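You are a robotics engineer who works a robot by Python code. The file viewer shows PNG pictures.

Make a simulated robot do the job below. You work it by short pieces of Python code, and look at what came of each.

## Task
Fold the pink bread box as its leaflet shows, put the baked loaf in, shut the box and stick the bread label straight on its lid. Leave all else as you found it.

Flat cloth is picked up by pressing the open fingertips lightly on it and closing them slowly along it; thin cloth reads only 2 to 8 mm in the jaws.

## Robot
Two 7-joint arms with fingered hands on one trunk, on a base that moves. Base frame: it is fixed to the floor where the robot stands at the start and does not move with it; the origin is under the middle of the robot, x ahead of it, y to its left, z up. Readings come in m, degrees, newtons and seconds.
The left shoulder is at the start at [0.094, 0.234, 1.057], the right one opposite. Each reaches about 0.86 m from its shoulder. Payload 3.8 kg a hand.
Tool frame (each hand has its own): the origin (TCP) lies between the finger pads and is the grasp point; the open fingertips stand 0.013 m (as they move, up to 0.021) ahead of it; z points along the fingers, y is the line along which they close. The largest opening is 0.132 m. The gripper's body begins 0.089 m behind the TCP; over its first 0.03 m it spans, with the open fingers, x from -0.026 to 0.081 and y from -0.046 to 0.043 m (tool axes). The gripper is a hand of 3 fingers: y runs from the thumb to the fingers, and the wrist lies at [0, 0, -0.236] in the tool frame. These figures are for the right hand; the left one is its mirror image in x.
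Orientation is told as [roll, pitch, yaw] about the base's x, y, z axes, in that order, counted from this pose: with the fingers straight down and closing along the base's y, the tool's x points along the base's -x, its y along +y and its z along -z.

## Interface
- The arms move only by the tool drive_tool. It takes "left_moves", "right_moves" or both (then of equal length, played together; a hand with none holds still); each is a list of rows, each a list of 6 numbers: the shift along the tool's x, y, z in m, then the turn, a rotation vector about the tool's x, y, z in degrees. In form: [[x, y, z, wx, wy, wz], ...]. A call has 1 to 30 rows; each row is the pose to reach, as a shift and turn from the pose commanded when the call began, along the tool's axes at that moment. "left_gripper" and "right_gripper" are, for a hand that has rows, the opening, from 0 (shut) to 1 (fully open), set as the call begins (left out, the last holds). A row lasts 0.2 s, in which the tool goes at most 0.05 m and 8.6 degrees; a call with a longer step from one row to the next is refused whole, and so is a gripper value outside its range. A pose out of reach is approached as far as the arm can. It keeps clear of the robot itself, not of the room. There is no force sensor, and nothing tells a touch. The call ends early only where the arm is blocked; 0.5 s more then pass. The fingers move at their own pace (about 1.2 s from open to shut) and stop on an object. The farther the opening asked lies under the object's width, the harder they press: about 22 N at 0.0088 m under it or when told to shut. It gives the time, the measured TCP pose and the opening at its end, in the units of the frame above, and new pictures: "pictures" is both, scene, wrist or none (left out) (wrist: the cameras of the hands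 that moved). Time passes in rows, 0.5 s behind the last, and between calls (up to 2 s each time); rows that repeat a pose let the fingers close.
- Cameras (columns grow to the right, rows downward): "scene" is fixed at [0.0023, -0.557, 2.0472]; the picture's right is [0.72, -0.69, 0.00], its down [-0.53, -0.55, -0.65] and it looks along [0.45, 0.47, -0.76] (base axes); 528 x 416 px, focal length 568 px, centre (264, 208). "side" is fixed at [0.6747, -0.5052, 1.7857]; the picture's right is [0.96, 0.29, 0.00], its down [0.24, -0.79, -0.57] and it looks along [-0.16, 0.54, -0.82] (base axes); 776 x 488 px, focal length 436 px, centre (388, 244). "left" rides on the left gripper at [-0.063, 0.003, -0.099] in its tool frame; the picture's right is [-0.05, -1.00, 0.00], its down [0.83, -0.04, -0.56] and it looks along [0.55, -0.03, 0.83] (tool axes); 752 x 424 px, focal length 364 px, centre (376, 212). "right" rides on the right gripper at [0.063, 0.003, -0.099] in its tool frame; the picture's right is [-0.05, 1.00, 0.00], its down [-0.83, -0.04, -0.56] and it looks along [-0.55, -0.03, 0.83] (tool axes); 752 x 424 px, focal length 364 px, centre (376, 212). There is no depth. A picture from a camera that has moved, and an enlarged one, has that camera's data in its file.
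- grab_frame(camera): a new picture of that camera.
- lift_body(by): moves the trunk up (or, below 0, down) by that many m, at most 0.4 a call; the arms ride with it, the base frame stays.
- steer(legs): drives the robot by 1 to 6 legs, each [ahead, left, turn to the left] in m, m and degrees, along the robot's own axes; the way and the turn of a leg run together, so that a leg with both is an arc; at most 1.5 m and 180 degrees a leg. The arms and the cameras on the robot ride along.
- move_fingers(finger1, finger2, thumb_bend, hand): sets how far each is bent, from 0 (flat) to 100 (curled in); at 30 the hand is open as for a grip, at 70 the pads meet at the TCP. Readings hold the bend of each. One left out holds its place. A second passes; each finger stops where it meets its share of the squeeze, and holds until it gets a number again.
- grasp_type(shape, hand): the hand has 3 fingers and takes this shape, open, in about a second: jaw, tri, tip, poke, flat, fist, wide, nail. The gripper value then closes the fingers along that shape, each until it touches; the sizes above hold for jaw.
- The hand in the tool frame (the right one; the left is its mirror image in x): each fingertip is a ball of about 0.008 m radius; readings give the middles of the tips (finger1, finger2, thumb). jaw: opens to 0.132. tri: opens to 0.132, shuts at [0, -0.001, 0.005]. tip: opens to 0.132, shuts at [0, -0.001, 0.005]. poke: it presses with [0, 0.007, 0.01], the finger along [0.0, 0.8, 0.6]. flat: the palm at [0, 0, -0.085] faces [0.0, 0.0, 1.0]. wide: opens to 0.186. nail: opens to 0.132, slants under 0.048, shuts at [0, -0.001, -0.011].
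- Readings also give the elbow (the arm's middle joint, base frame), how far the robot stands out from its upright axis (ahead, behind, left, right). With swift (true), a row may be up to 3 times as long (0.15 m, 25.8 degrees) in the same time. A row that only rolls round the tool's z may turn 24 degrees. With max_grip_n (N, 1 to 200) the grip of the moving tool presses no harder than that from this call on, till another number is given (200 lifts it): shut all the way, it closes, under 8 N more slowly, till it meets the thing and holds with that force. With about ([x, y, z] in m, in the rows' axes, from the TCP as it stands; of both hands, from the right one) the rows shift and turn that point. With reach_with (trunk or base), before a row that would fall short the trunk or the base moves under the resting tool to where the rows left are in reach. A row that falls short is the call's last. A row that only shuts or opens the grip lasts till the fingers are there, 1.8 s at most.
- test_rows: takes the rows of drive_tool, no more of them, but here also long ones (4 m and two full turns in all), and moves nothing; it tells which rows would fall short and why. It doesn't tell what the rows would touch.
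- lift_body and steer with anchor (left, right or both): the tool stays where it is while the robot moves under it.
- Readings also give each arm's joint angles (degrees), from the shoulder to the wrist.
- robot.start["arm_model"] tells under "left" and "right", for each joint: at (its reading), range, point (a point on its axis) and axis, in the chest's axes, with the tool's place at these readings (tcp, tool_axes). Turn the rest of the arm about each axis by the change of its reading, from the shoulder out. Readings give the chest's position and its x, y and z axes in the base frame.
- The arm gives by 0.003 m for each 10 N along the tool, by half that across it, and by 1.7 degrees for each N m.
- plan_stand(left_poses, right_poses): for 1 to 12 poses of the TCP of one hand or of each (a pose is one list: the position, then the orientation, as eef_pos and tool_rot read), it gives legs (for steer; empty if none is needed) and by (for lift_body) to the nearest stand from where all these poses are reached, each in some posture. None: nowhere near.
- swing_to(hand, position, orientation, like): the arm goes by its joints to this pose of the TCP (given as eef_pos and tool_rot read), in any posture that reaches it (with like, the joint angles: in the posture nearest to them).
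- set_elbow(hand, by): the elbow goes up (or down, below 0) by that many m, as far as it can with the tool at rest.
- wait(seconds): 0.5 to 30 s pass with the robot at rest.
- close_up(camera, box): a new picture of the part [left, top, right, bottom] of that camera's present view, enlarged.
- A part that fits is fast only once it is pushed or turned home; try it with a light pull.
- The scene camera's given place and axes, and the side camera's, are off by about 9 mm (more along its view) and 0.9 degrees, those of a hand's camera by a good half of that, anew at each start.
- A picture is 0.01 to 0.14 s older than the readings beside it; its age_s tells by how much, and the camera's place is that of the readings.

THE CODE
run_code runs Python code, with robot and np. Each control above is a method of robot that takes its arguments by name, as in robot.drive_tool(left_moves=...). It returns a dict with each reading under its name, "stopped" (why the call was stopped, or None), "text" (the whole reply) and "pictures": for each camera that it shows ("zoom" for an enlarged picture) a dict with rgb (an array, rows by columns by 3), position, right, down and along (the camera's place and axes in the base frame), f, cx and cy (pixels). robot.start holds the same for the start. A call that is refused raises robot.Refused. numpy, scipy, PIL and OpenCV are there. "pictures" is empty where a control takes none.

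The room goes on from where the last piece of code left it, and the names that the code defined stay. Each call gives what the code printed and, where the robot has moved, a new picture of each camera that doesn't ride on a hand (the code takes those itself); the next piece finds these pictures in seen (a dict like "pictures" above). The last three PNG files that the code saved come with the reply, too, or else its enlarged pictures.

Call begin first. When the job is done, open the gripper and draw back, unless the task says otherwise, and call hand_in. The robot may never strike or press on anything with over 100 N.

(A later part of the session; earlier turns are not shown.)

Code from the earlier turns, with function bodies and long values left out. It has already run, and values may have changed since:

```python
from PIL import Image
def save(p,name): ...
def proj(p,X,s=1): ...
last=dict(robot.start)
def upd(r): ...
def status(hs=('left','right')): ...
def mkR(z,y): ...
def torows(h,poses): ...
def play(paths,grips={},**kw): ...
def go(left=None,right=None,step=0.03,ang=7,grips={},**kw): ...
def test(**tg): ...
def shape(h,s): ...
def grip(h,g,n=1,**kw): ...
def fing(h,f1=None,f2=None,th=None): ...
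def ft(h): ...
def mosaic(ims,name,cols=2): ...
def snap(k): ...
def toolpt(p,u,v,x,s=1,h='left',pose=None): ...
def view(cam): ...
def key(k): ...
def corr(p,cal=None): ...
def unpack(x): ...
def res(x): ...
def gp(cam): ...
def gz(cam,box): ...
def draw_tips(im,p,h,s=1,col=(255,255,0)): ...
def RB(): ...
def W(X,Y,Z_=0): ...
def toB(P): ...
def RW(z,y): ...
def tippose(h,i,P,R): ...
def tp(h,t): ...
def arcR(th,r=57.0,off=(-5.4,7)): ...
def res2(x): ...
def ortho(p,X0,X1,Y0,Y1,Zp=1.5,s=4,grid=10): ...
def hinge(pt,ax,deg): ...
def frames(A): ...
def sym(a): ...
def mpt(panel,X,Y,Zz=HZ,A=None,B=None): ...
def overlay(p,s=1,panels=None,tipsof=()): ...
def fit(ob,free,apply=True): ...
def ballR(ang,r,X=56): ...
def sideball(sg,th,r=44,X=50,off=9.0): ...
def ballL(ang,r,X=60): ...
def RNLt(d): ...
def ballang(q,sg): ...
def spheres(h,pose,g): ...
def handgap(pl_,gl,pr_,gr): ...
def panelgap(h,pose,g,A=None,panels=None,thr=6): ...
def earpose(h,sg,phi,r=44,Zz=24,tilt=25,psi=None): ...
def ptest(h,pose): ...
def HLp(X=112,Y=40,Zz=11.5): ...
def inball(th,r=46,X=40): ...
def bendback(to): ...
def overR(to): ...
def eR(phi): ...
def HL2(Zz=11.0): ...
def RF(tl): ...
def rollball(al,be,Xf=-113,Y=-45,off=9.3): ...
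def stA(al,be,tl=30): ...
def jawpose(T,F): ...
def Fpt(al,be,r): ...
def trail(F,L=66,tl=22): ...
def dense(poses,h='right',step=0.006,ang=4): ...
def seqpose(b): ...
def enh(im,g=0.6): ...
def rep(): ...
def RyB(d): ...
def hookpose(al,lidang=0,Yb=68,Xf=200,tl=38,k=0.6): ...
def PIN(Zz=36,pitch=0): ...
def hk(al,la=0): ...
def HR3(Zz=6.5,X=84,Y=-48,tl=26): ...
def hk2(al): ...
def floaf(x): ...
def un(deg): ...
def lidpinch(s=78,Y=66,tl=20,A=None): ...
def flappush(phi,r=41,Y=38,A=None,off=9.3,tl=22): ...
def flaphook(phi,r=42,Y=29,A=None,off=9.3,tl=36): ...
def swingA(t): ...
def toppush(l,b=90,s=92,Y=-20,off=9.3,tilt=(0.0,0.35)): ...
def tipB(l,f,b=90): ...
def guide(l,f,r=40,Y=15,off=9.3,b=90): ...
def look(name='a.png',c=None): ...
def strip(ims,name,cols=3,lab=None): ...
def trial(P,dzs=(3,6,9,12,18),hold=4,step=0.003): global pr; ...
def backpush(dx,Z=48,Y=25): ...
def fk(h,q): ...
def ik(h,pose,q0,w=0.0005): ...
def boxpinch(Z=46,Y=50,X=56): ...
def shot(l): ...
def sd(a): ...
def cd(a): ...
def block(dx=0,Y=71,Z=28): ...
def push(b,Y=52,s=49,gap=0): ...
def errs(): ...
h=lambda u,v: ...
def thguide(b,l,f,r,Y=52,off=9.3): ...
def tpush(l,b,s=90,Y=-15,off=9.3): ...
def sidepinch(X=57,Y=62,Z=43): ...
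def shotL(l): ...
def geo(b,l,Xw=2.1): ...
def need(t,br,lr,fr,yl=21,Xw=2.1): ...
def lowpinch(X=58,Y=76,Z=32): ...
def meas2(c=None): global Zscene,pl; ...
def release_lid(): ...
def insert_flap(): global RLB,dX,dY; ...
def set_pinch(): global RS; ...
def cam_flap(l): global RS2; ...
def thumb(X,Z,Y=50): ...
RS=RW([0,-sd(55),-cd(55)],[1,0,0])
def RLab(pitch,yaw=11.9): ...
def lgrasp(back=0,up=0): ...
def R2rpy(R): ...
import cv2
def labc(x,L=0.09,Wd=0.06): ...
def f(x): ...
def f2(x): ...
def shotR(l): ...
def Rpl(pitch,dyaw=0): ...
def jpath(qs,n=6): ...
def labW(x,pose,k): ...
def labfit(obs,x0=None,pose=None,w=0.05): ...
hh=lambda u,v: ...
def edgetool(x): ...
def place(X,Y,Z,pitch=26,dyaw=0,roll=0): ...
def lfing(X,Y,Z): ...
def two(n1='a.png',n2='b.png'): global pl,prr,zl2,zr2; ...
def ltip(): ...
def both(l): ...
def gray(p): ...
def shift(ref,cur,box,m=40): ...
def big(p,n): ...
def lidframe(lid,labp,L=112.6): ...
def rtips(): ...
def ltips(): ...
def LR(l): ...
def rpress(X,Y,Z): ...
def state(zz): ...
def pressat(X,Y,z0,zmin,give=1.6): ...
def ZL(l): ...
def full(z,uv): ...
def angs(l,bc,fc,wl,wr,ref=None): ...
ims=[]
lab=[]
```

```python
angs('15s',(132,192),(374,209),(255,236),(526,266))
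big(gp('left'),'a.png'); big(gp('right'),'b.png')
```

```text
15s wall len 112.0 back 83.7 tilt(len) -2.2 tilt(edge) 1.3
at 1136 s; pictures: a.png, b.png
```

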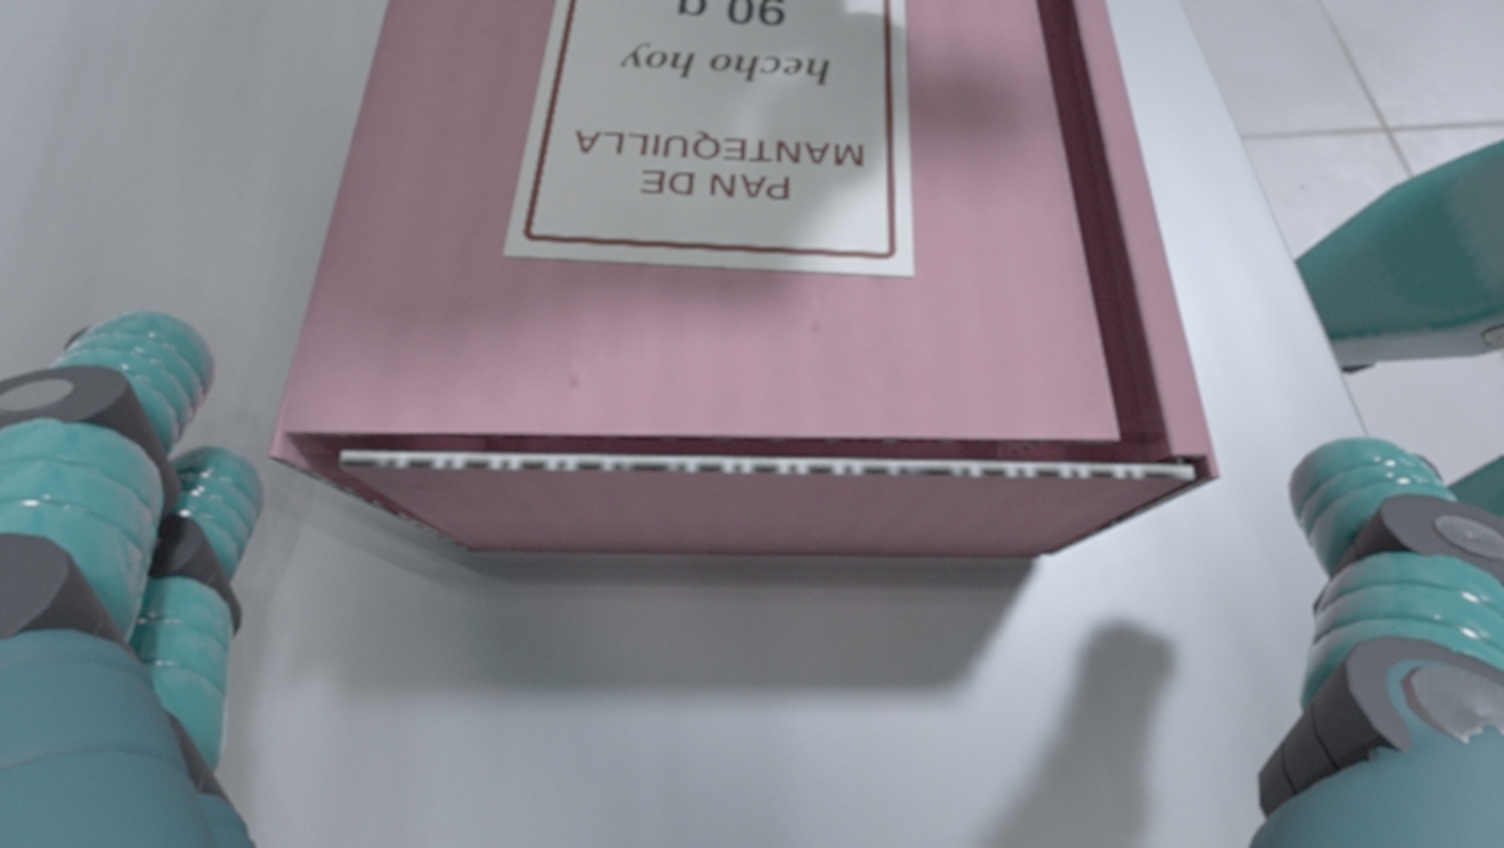

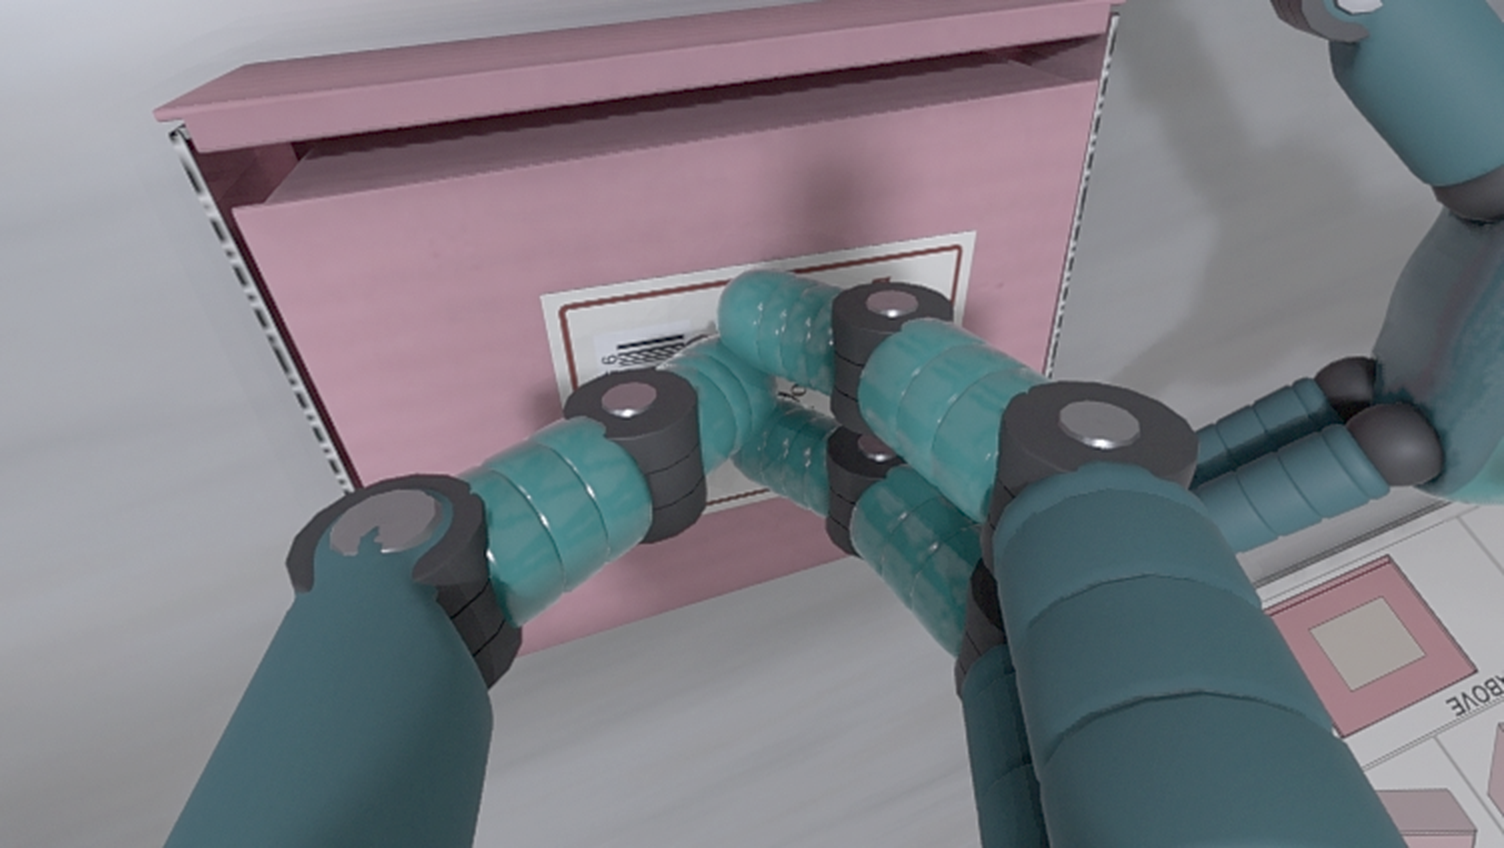

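```python
play({'right':dense([rpress(45,-30,150),(np.array([0.50,0.0,1.08]),RLab(55,80))],'right',0.015,4)})
grip('right',1.0,4)
play({'left':dense([sidepinch(57.5,100,55),sidepinch(57.5,125,90),sidepinch(60,110,130),sidepinch(60,55,135)],'left',0.008,2)})
pl=gp('left'); big(pl,'a.png'); status()
```

```text
left [0.5361 0.2939 0.9561] [0.3, -54.9, -97.4] err mm [-0.5  0.   0.6] deg 0.5 gap 0.159 [17.0, 17.0, 8.0] q [69.1, 64.7, -27.3, 105.5, -61.3, 71.7, -139.5]
right [ 0.5001 -0.0012  1.0821] [35.0, -0.1, -10.0] err mm [ 0.1 -1.2  2.1] deg 0.1 gap 0.1308 [30.0, 30.0, 31.0] q [117.1, 98.9, -66.1, 113.6, 133.4, -74.2, -35.0]
at 1149 s; pictures: scene, side, a.png
```

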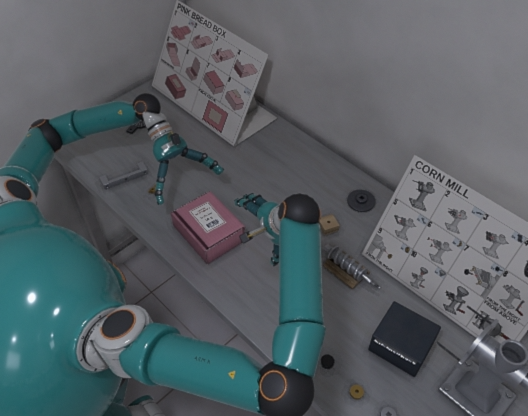

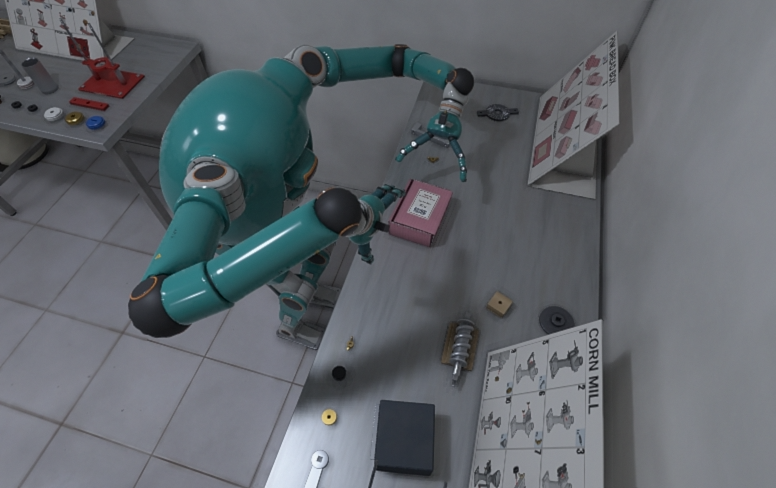

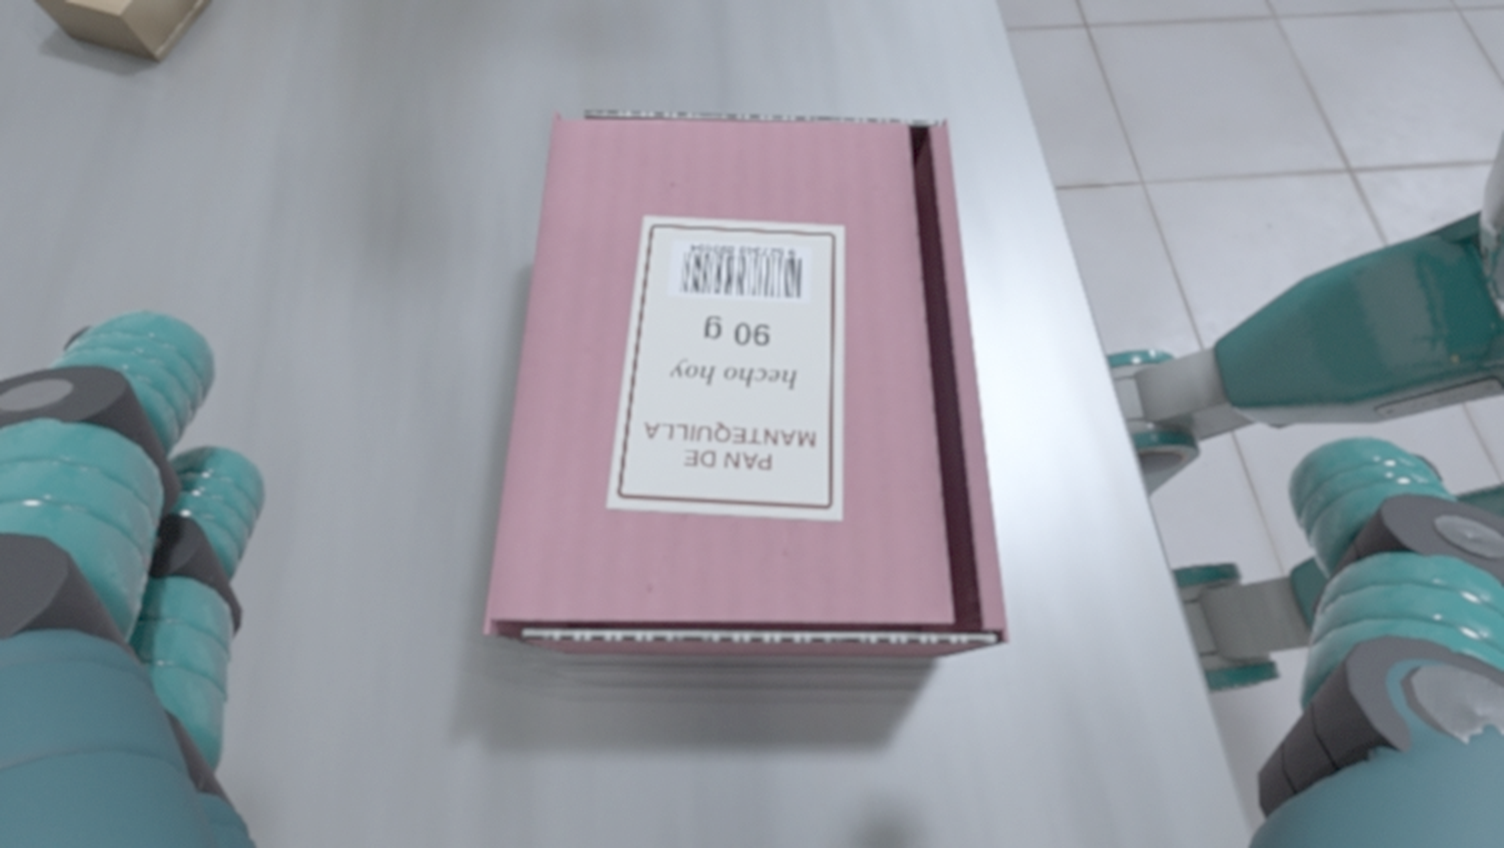

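```python
lidframe({'ff':(908,125),'fn':(954,624),'bf':(557,120),'bn':(488,619)},{'BR':(643,214),'BL':(845,226),'TL':(843,521),'TR':(606,509)})
Pl=(np.array([0.47,0.42,1.10]),RS)
test(left=dense([Pl],'left',0.03,5))
play({'left':dense([(W(60,90,220),RS),Pl],'left',0.015,4)})
shape('left','jaw'); grip('left',1.0,3)
play({'right':dense([(np.array([0.47,-0.06,1.13]),RLab(55,80))],'right',0.015,4)})
upd(robot.wait(seconds=30)); status()
st=robot.start['pictures']; print(st.keys())
ps=gp('scene'); pd=gp('side')
Image.fromarray(np.hstack([np.asarray(st['scene']['rgb']),np.asarray(ps['rgb'])]).astype(np.uint8)).save('a.png')
if 'side' in st: Image.fromarray(np.hstack([np.asarray(st['side']['rgb']),np.asarray(pd['rgb'])]).astype(np.uint8)).save('b.png')
u,v=proj(ps,W(60,0,40)); z=gz('scene',[int(u-55),int(v-43),int(u+55),int(v+43)]); save({'rgb':enh(z['rgb'])},'c.png')
```

```text
{'BR': array([ 26.5, -41.5], dtype=float32), 'BL': array([-34.5, -38.1], dtype=float32), 'TL': array([-30.4,  52.4], dtype=float32), 'TR': array([30.1, 50. ], dtype=float32)}
centre [-2.1  5.7] turn long -2.44 turn short -2.73 size 91.1 60.8
every row is in reach
left fingertips at the last pose, as now bent (base frame): [[0.557, 0.405, 1.112], [0.559, 0.419, 1.092], [0.381, 0.436, 1.103]]
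left [0.4703 0.4203 1.1002] [0.2, -54.8, -97.3] err mm [0.3 0.3 0.2] deg 0.5 gap 0.1319 [30.0, 30.0, 25.0] q [61.5, 88.3, -4.7, 105.4, -35.9, 85.4, -141.3]
right [ 0.4705 -0.0607  1.1299] [35.2, -0.2, -10.2] err mm [ 0.5 -0.7 -0.1] deg 0.3 gap 0.1308 [30.0, 30.0, 31.0] q [119.6, 106.7, -62.1, 108.4, 139.8, -86.1, -40.0]
dict_keys(['scene', 'right', 'left', 'side'])
at 1186 s; pictures: scene, side, a.png, b.png, c.png
```

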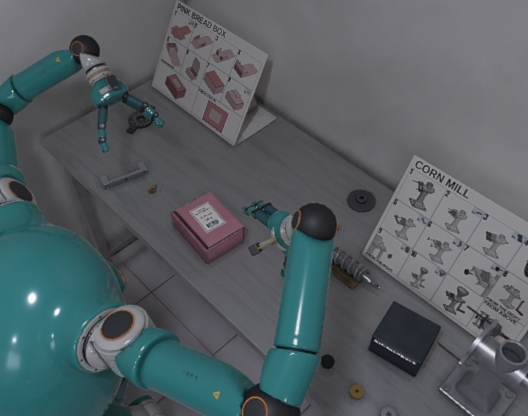

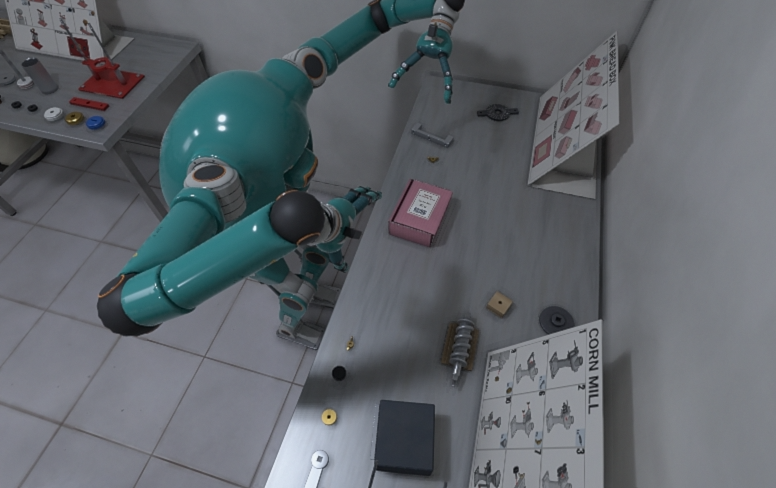

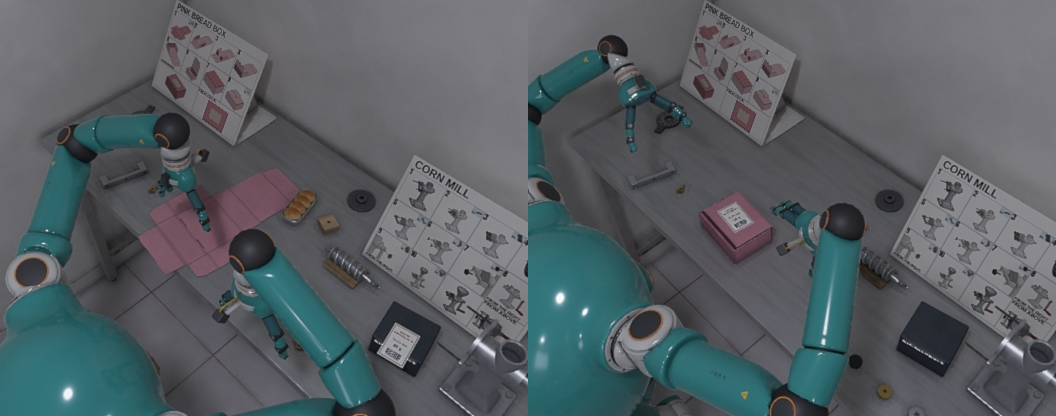

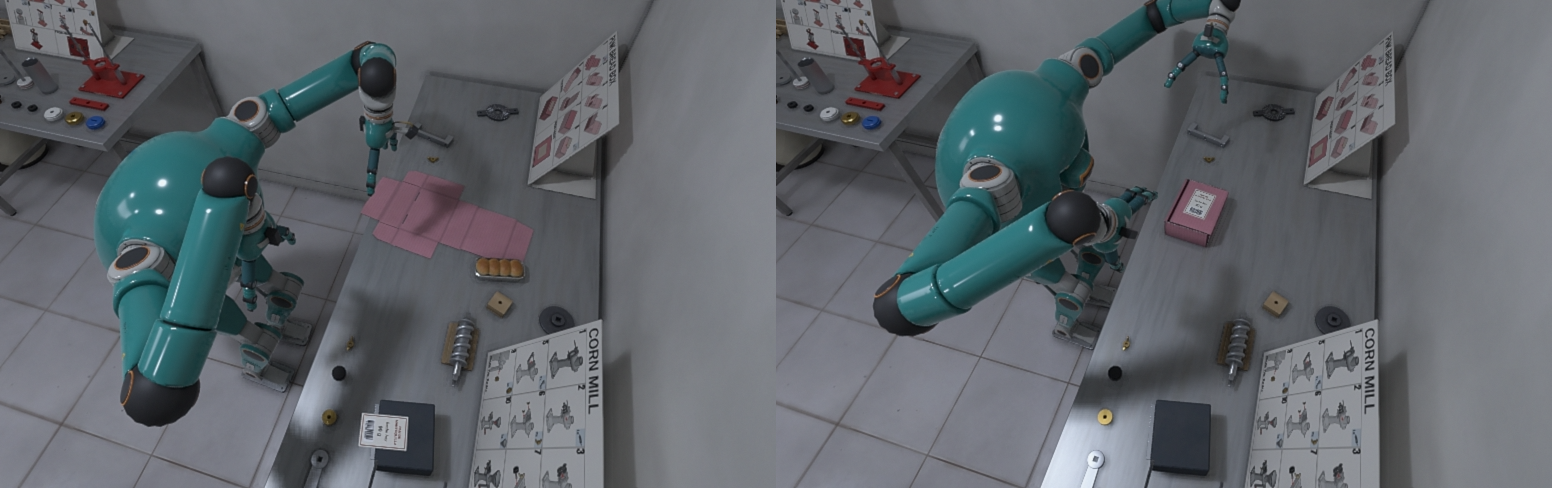

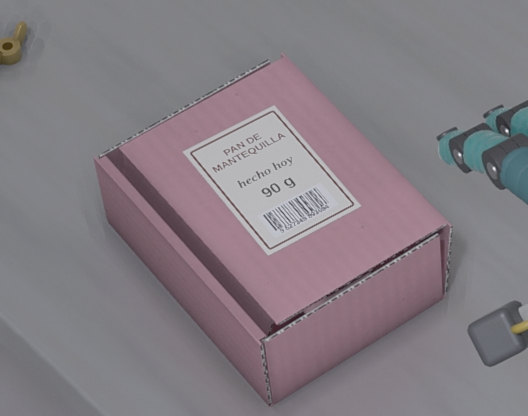

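```python
print(last['left_elbow'],last['stands out'])
bx=[int(u-55),int(v-43),int(u+55),int(v+43)]
us,vs=proj(pd,W(60,0,40)); bs=[int(us-70),int(vs-44),int(us+70),int(vs+44)]
z1=gz('scene',bx); s1=gz('side',bs)
upd(robot.wait(seconds=30))
z2=gz('scene',bx); s2=gz('side',bs)
print('lid corner shift',shift(gray(z1),gray(z2),(250,295,300,335),15),'label',shift(gray(z1),gray(z2),(200,110,330,230),15),'vs earlier',shift(gray(z),gray(z2),(250,295,300,335),15))
save({'rgb':enh(s2['rgb'])},'a.png'); Image.fromarray(cv2.resize(enh(z2['rgb']),None,fx=2,fy=2,interpolation=cv2.INTER_CUBIC)).save('b.png')
big(gp('right'),'c.png')
```

```text
[0.2638, 0.7393, 1.0928] [0.493, 0.28, 0.609, 0.606]
lid corner shift (0, 0, 1.0) label (0, 0, 1.0) vs earlier (0, 0, 1.0)
at 1216 s; pictures: scene, side, a.png, b.png, c.png
```

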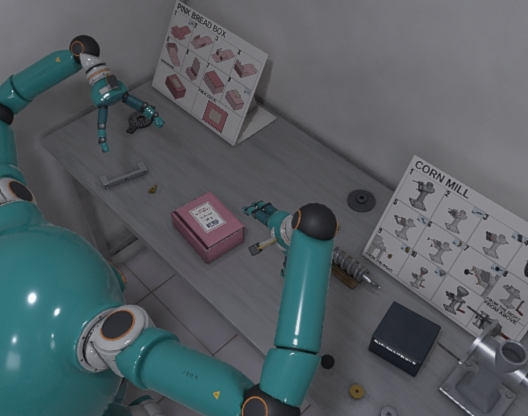

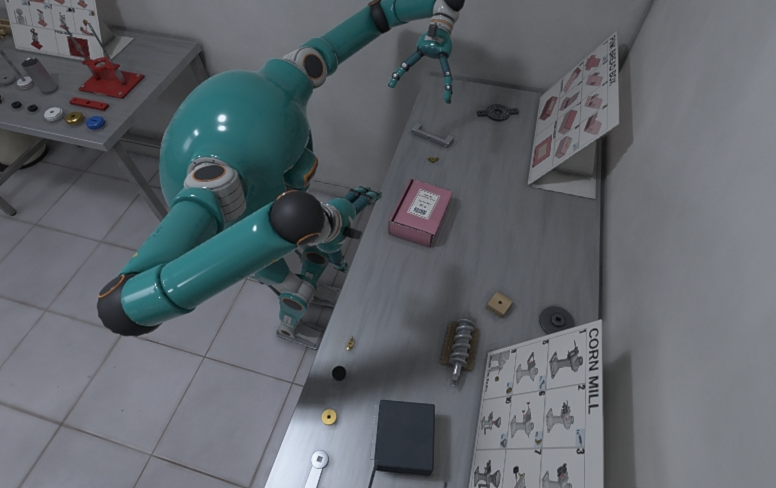

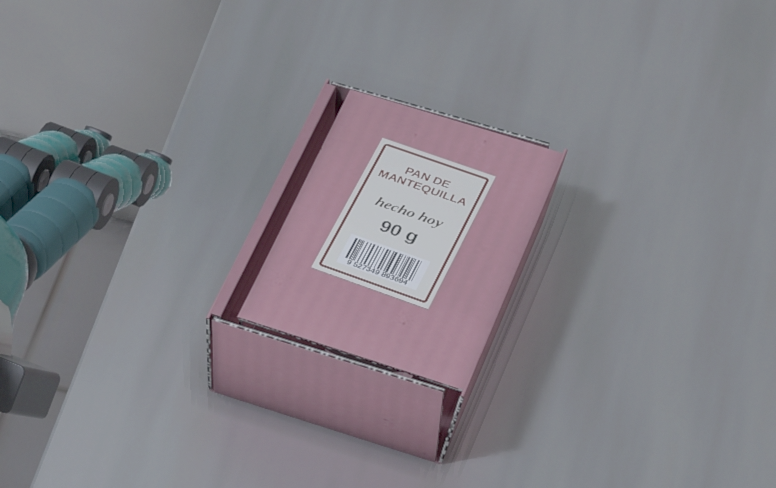

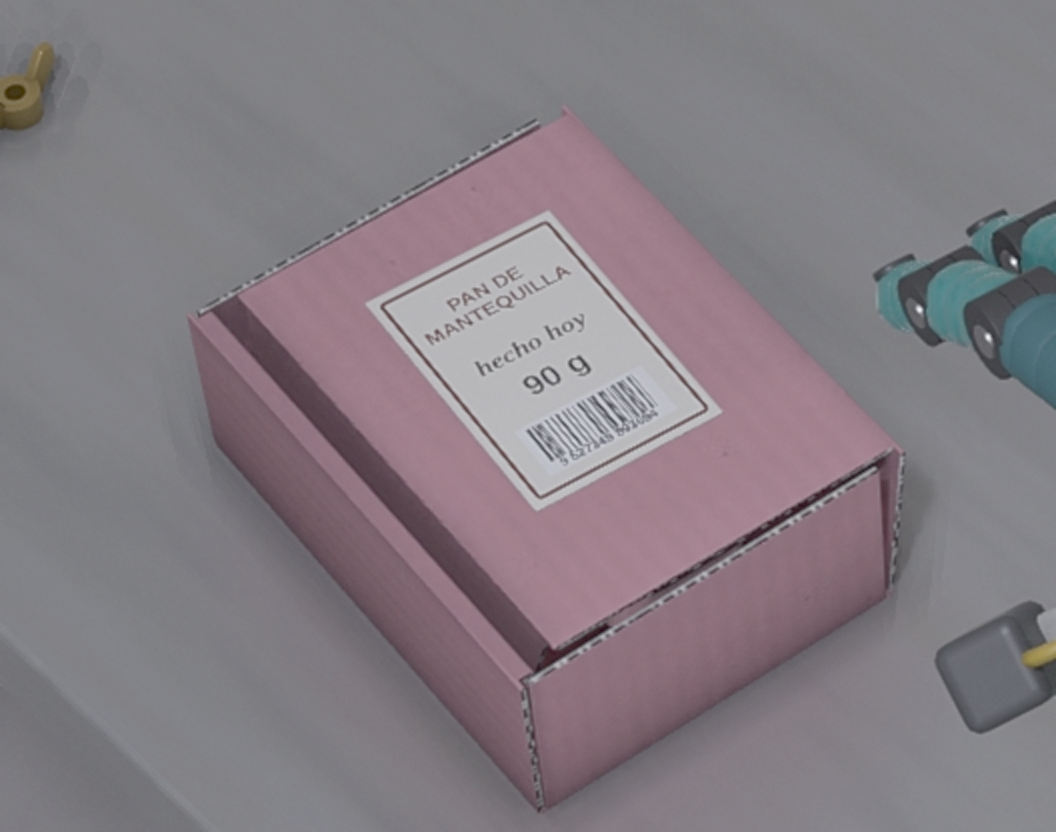

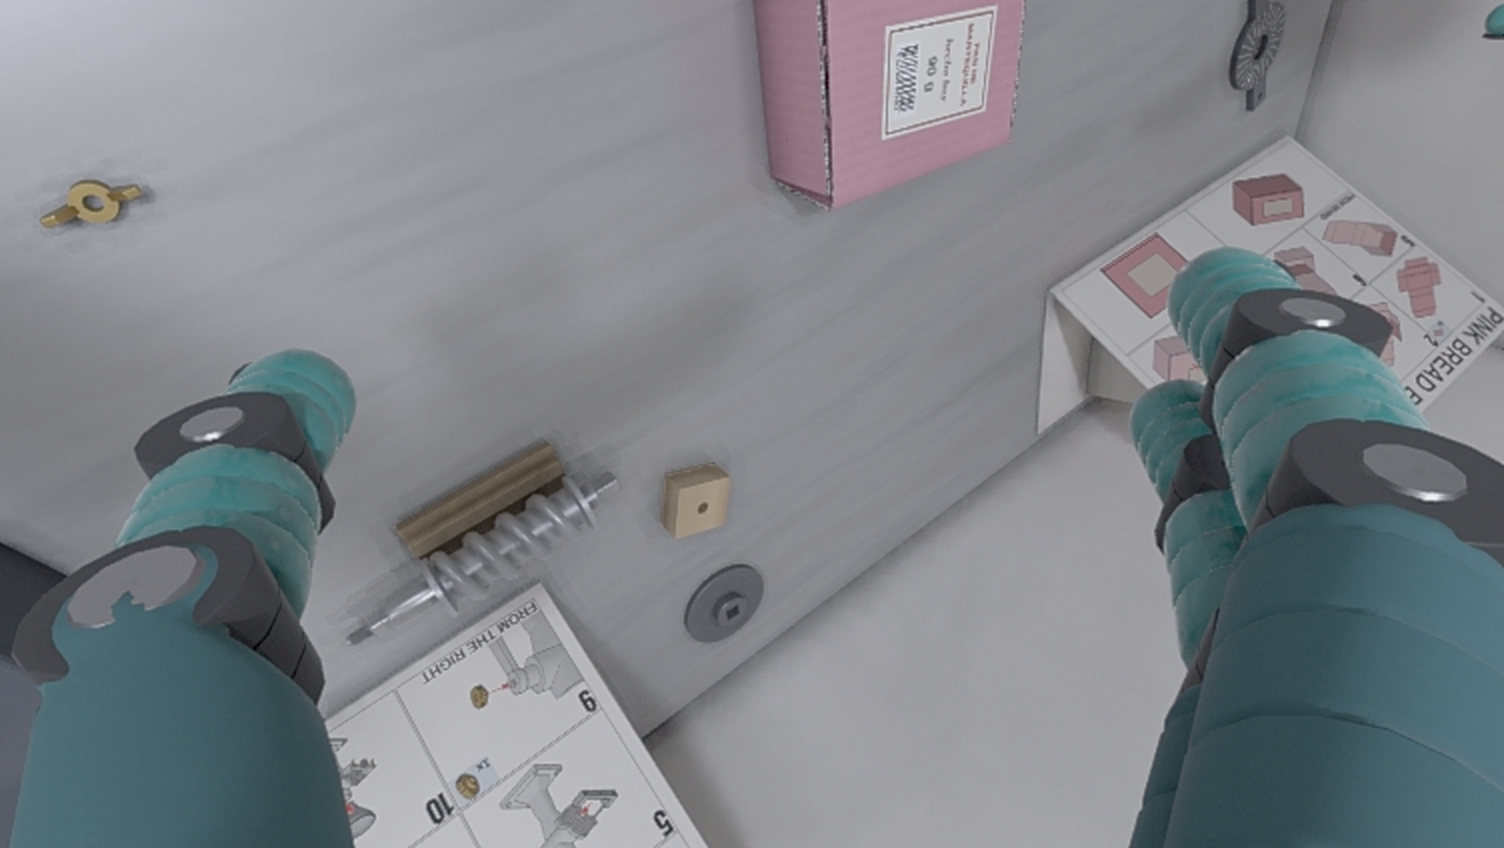

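Request:
hand_in()

```text
Handed in.
```

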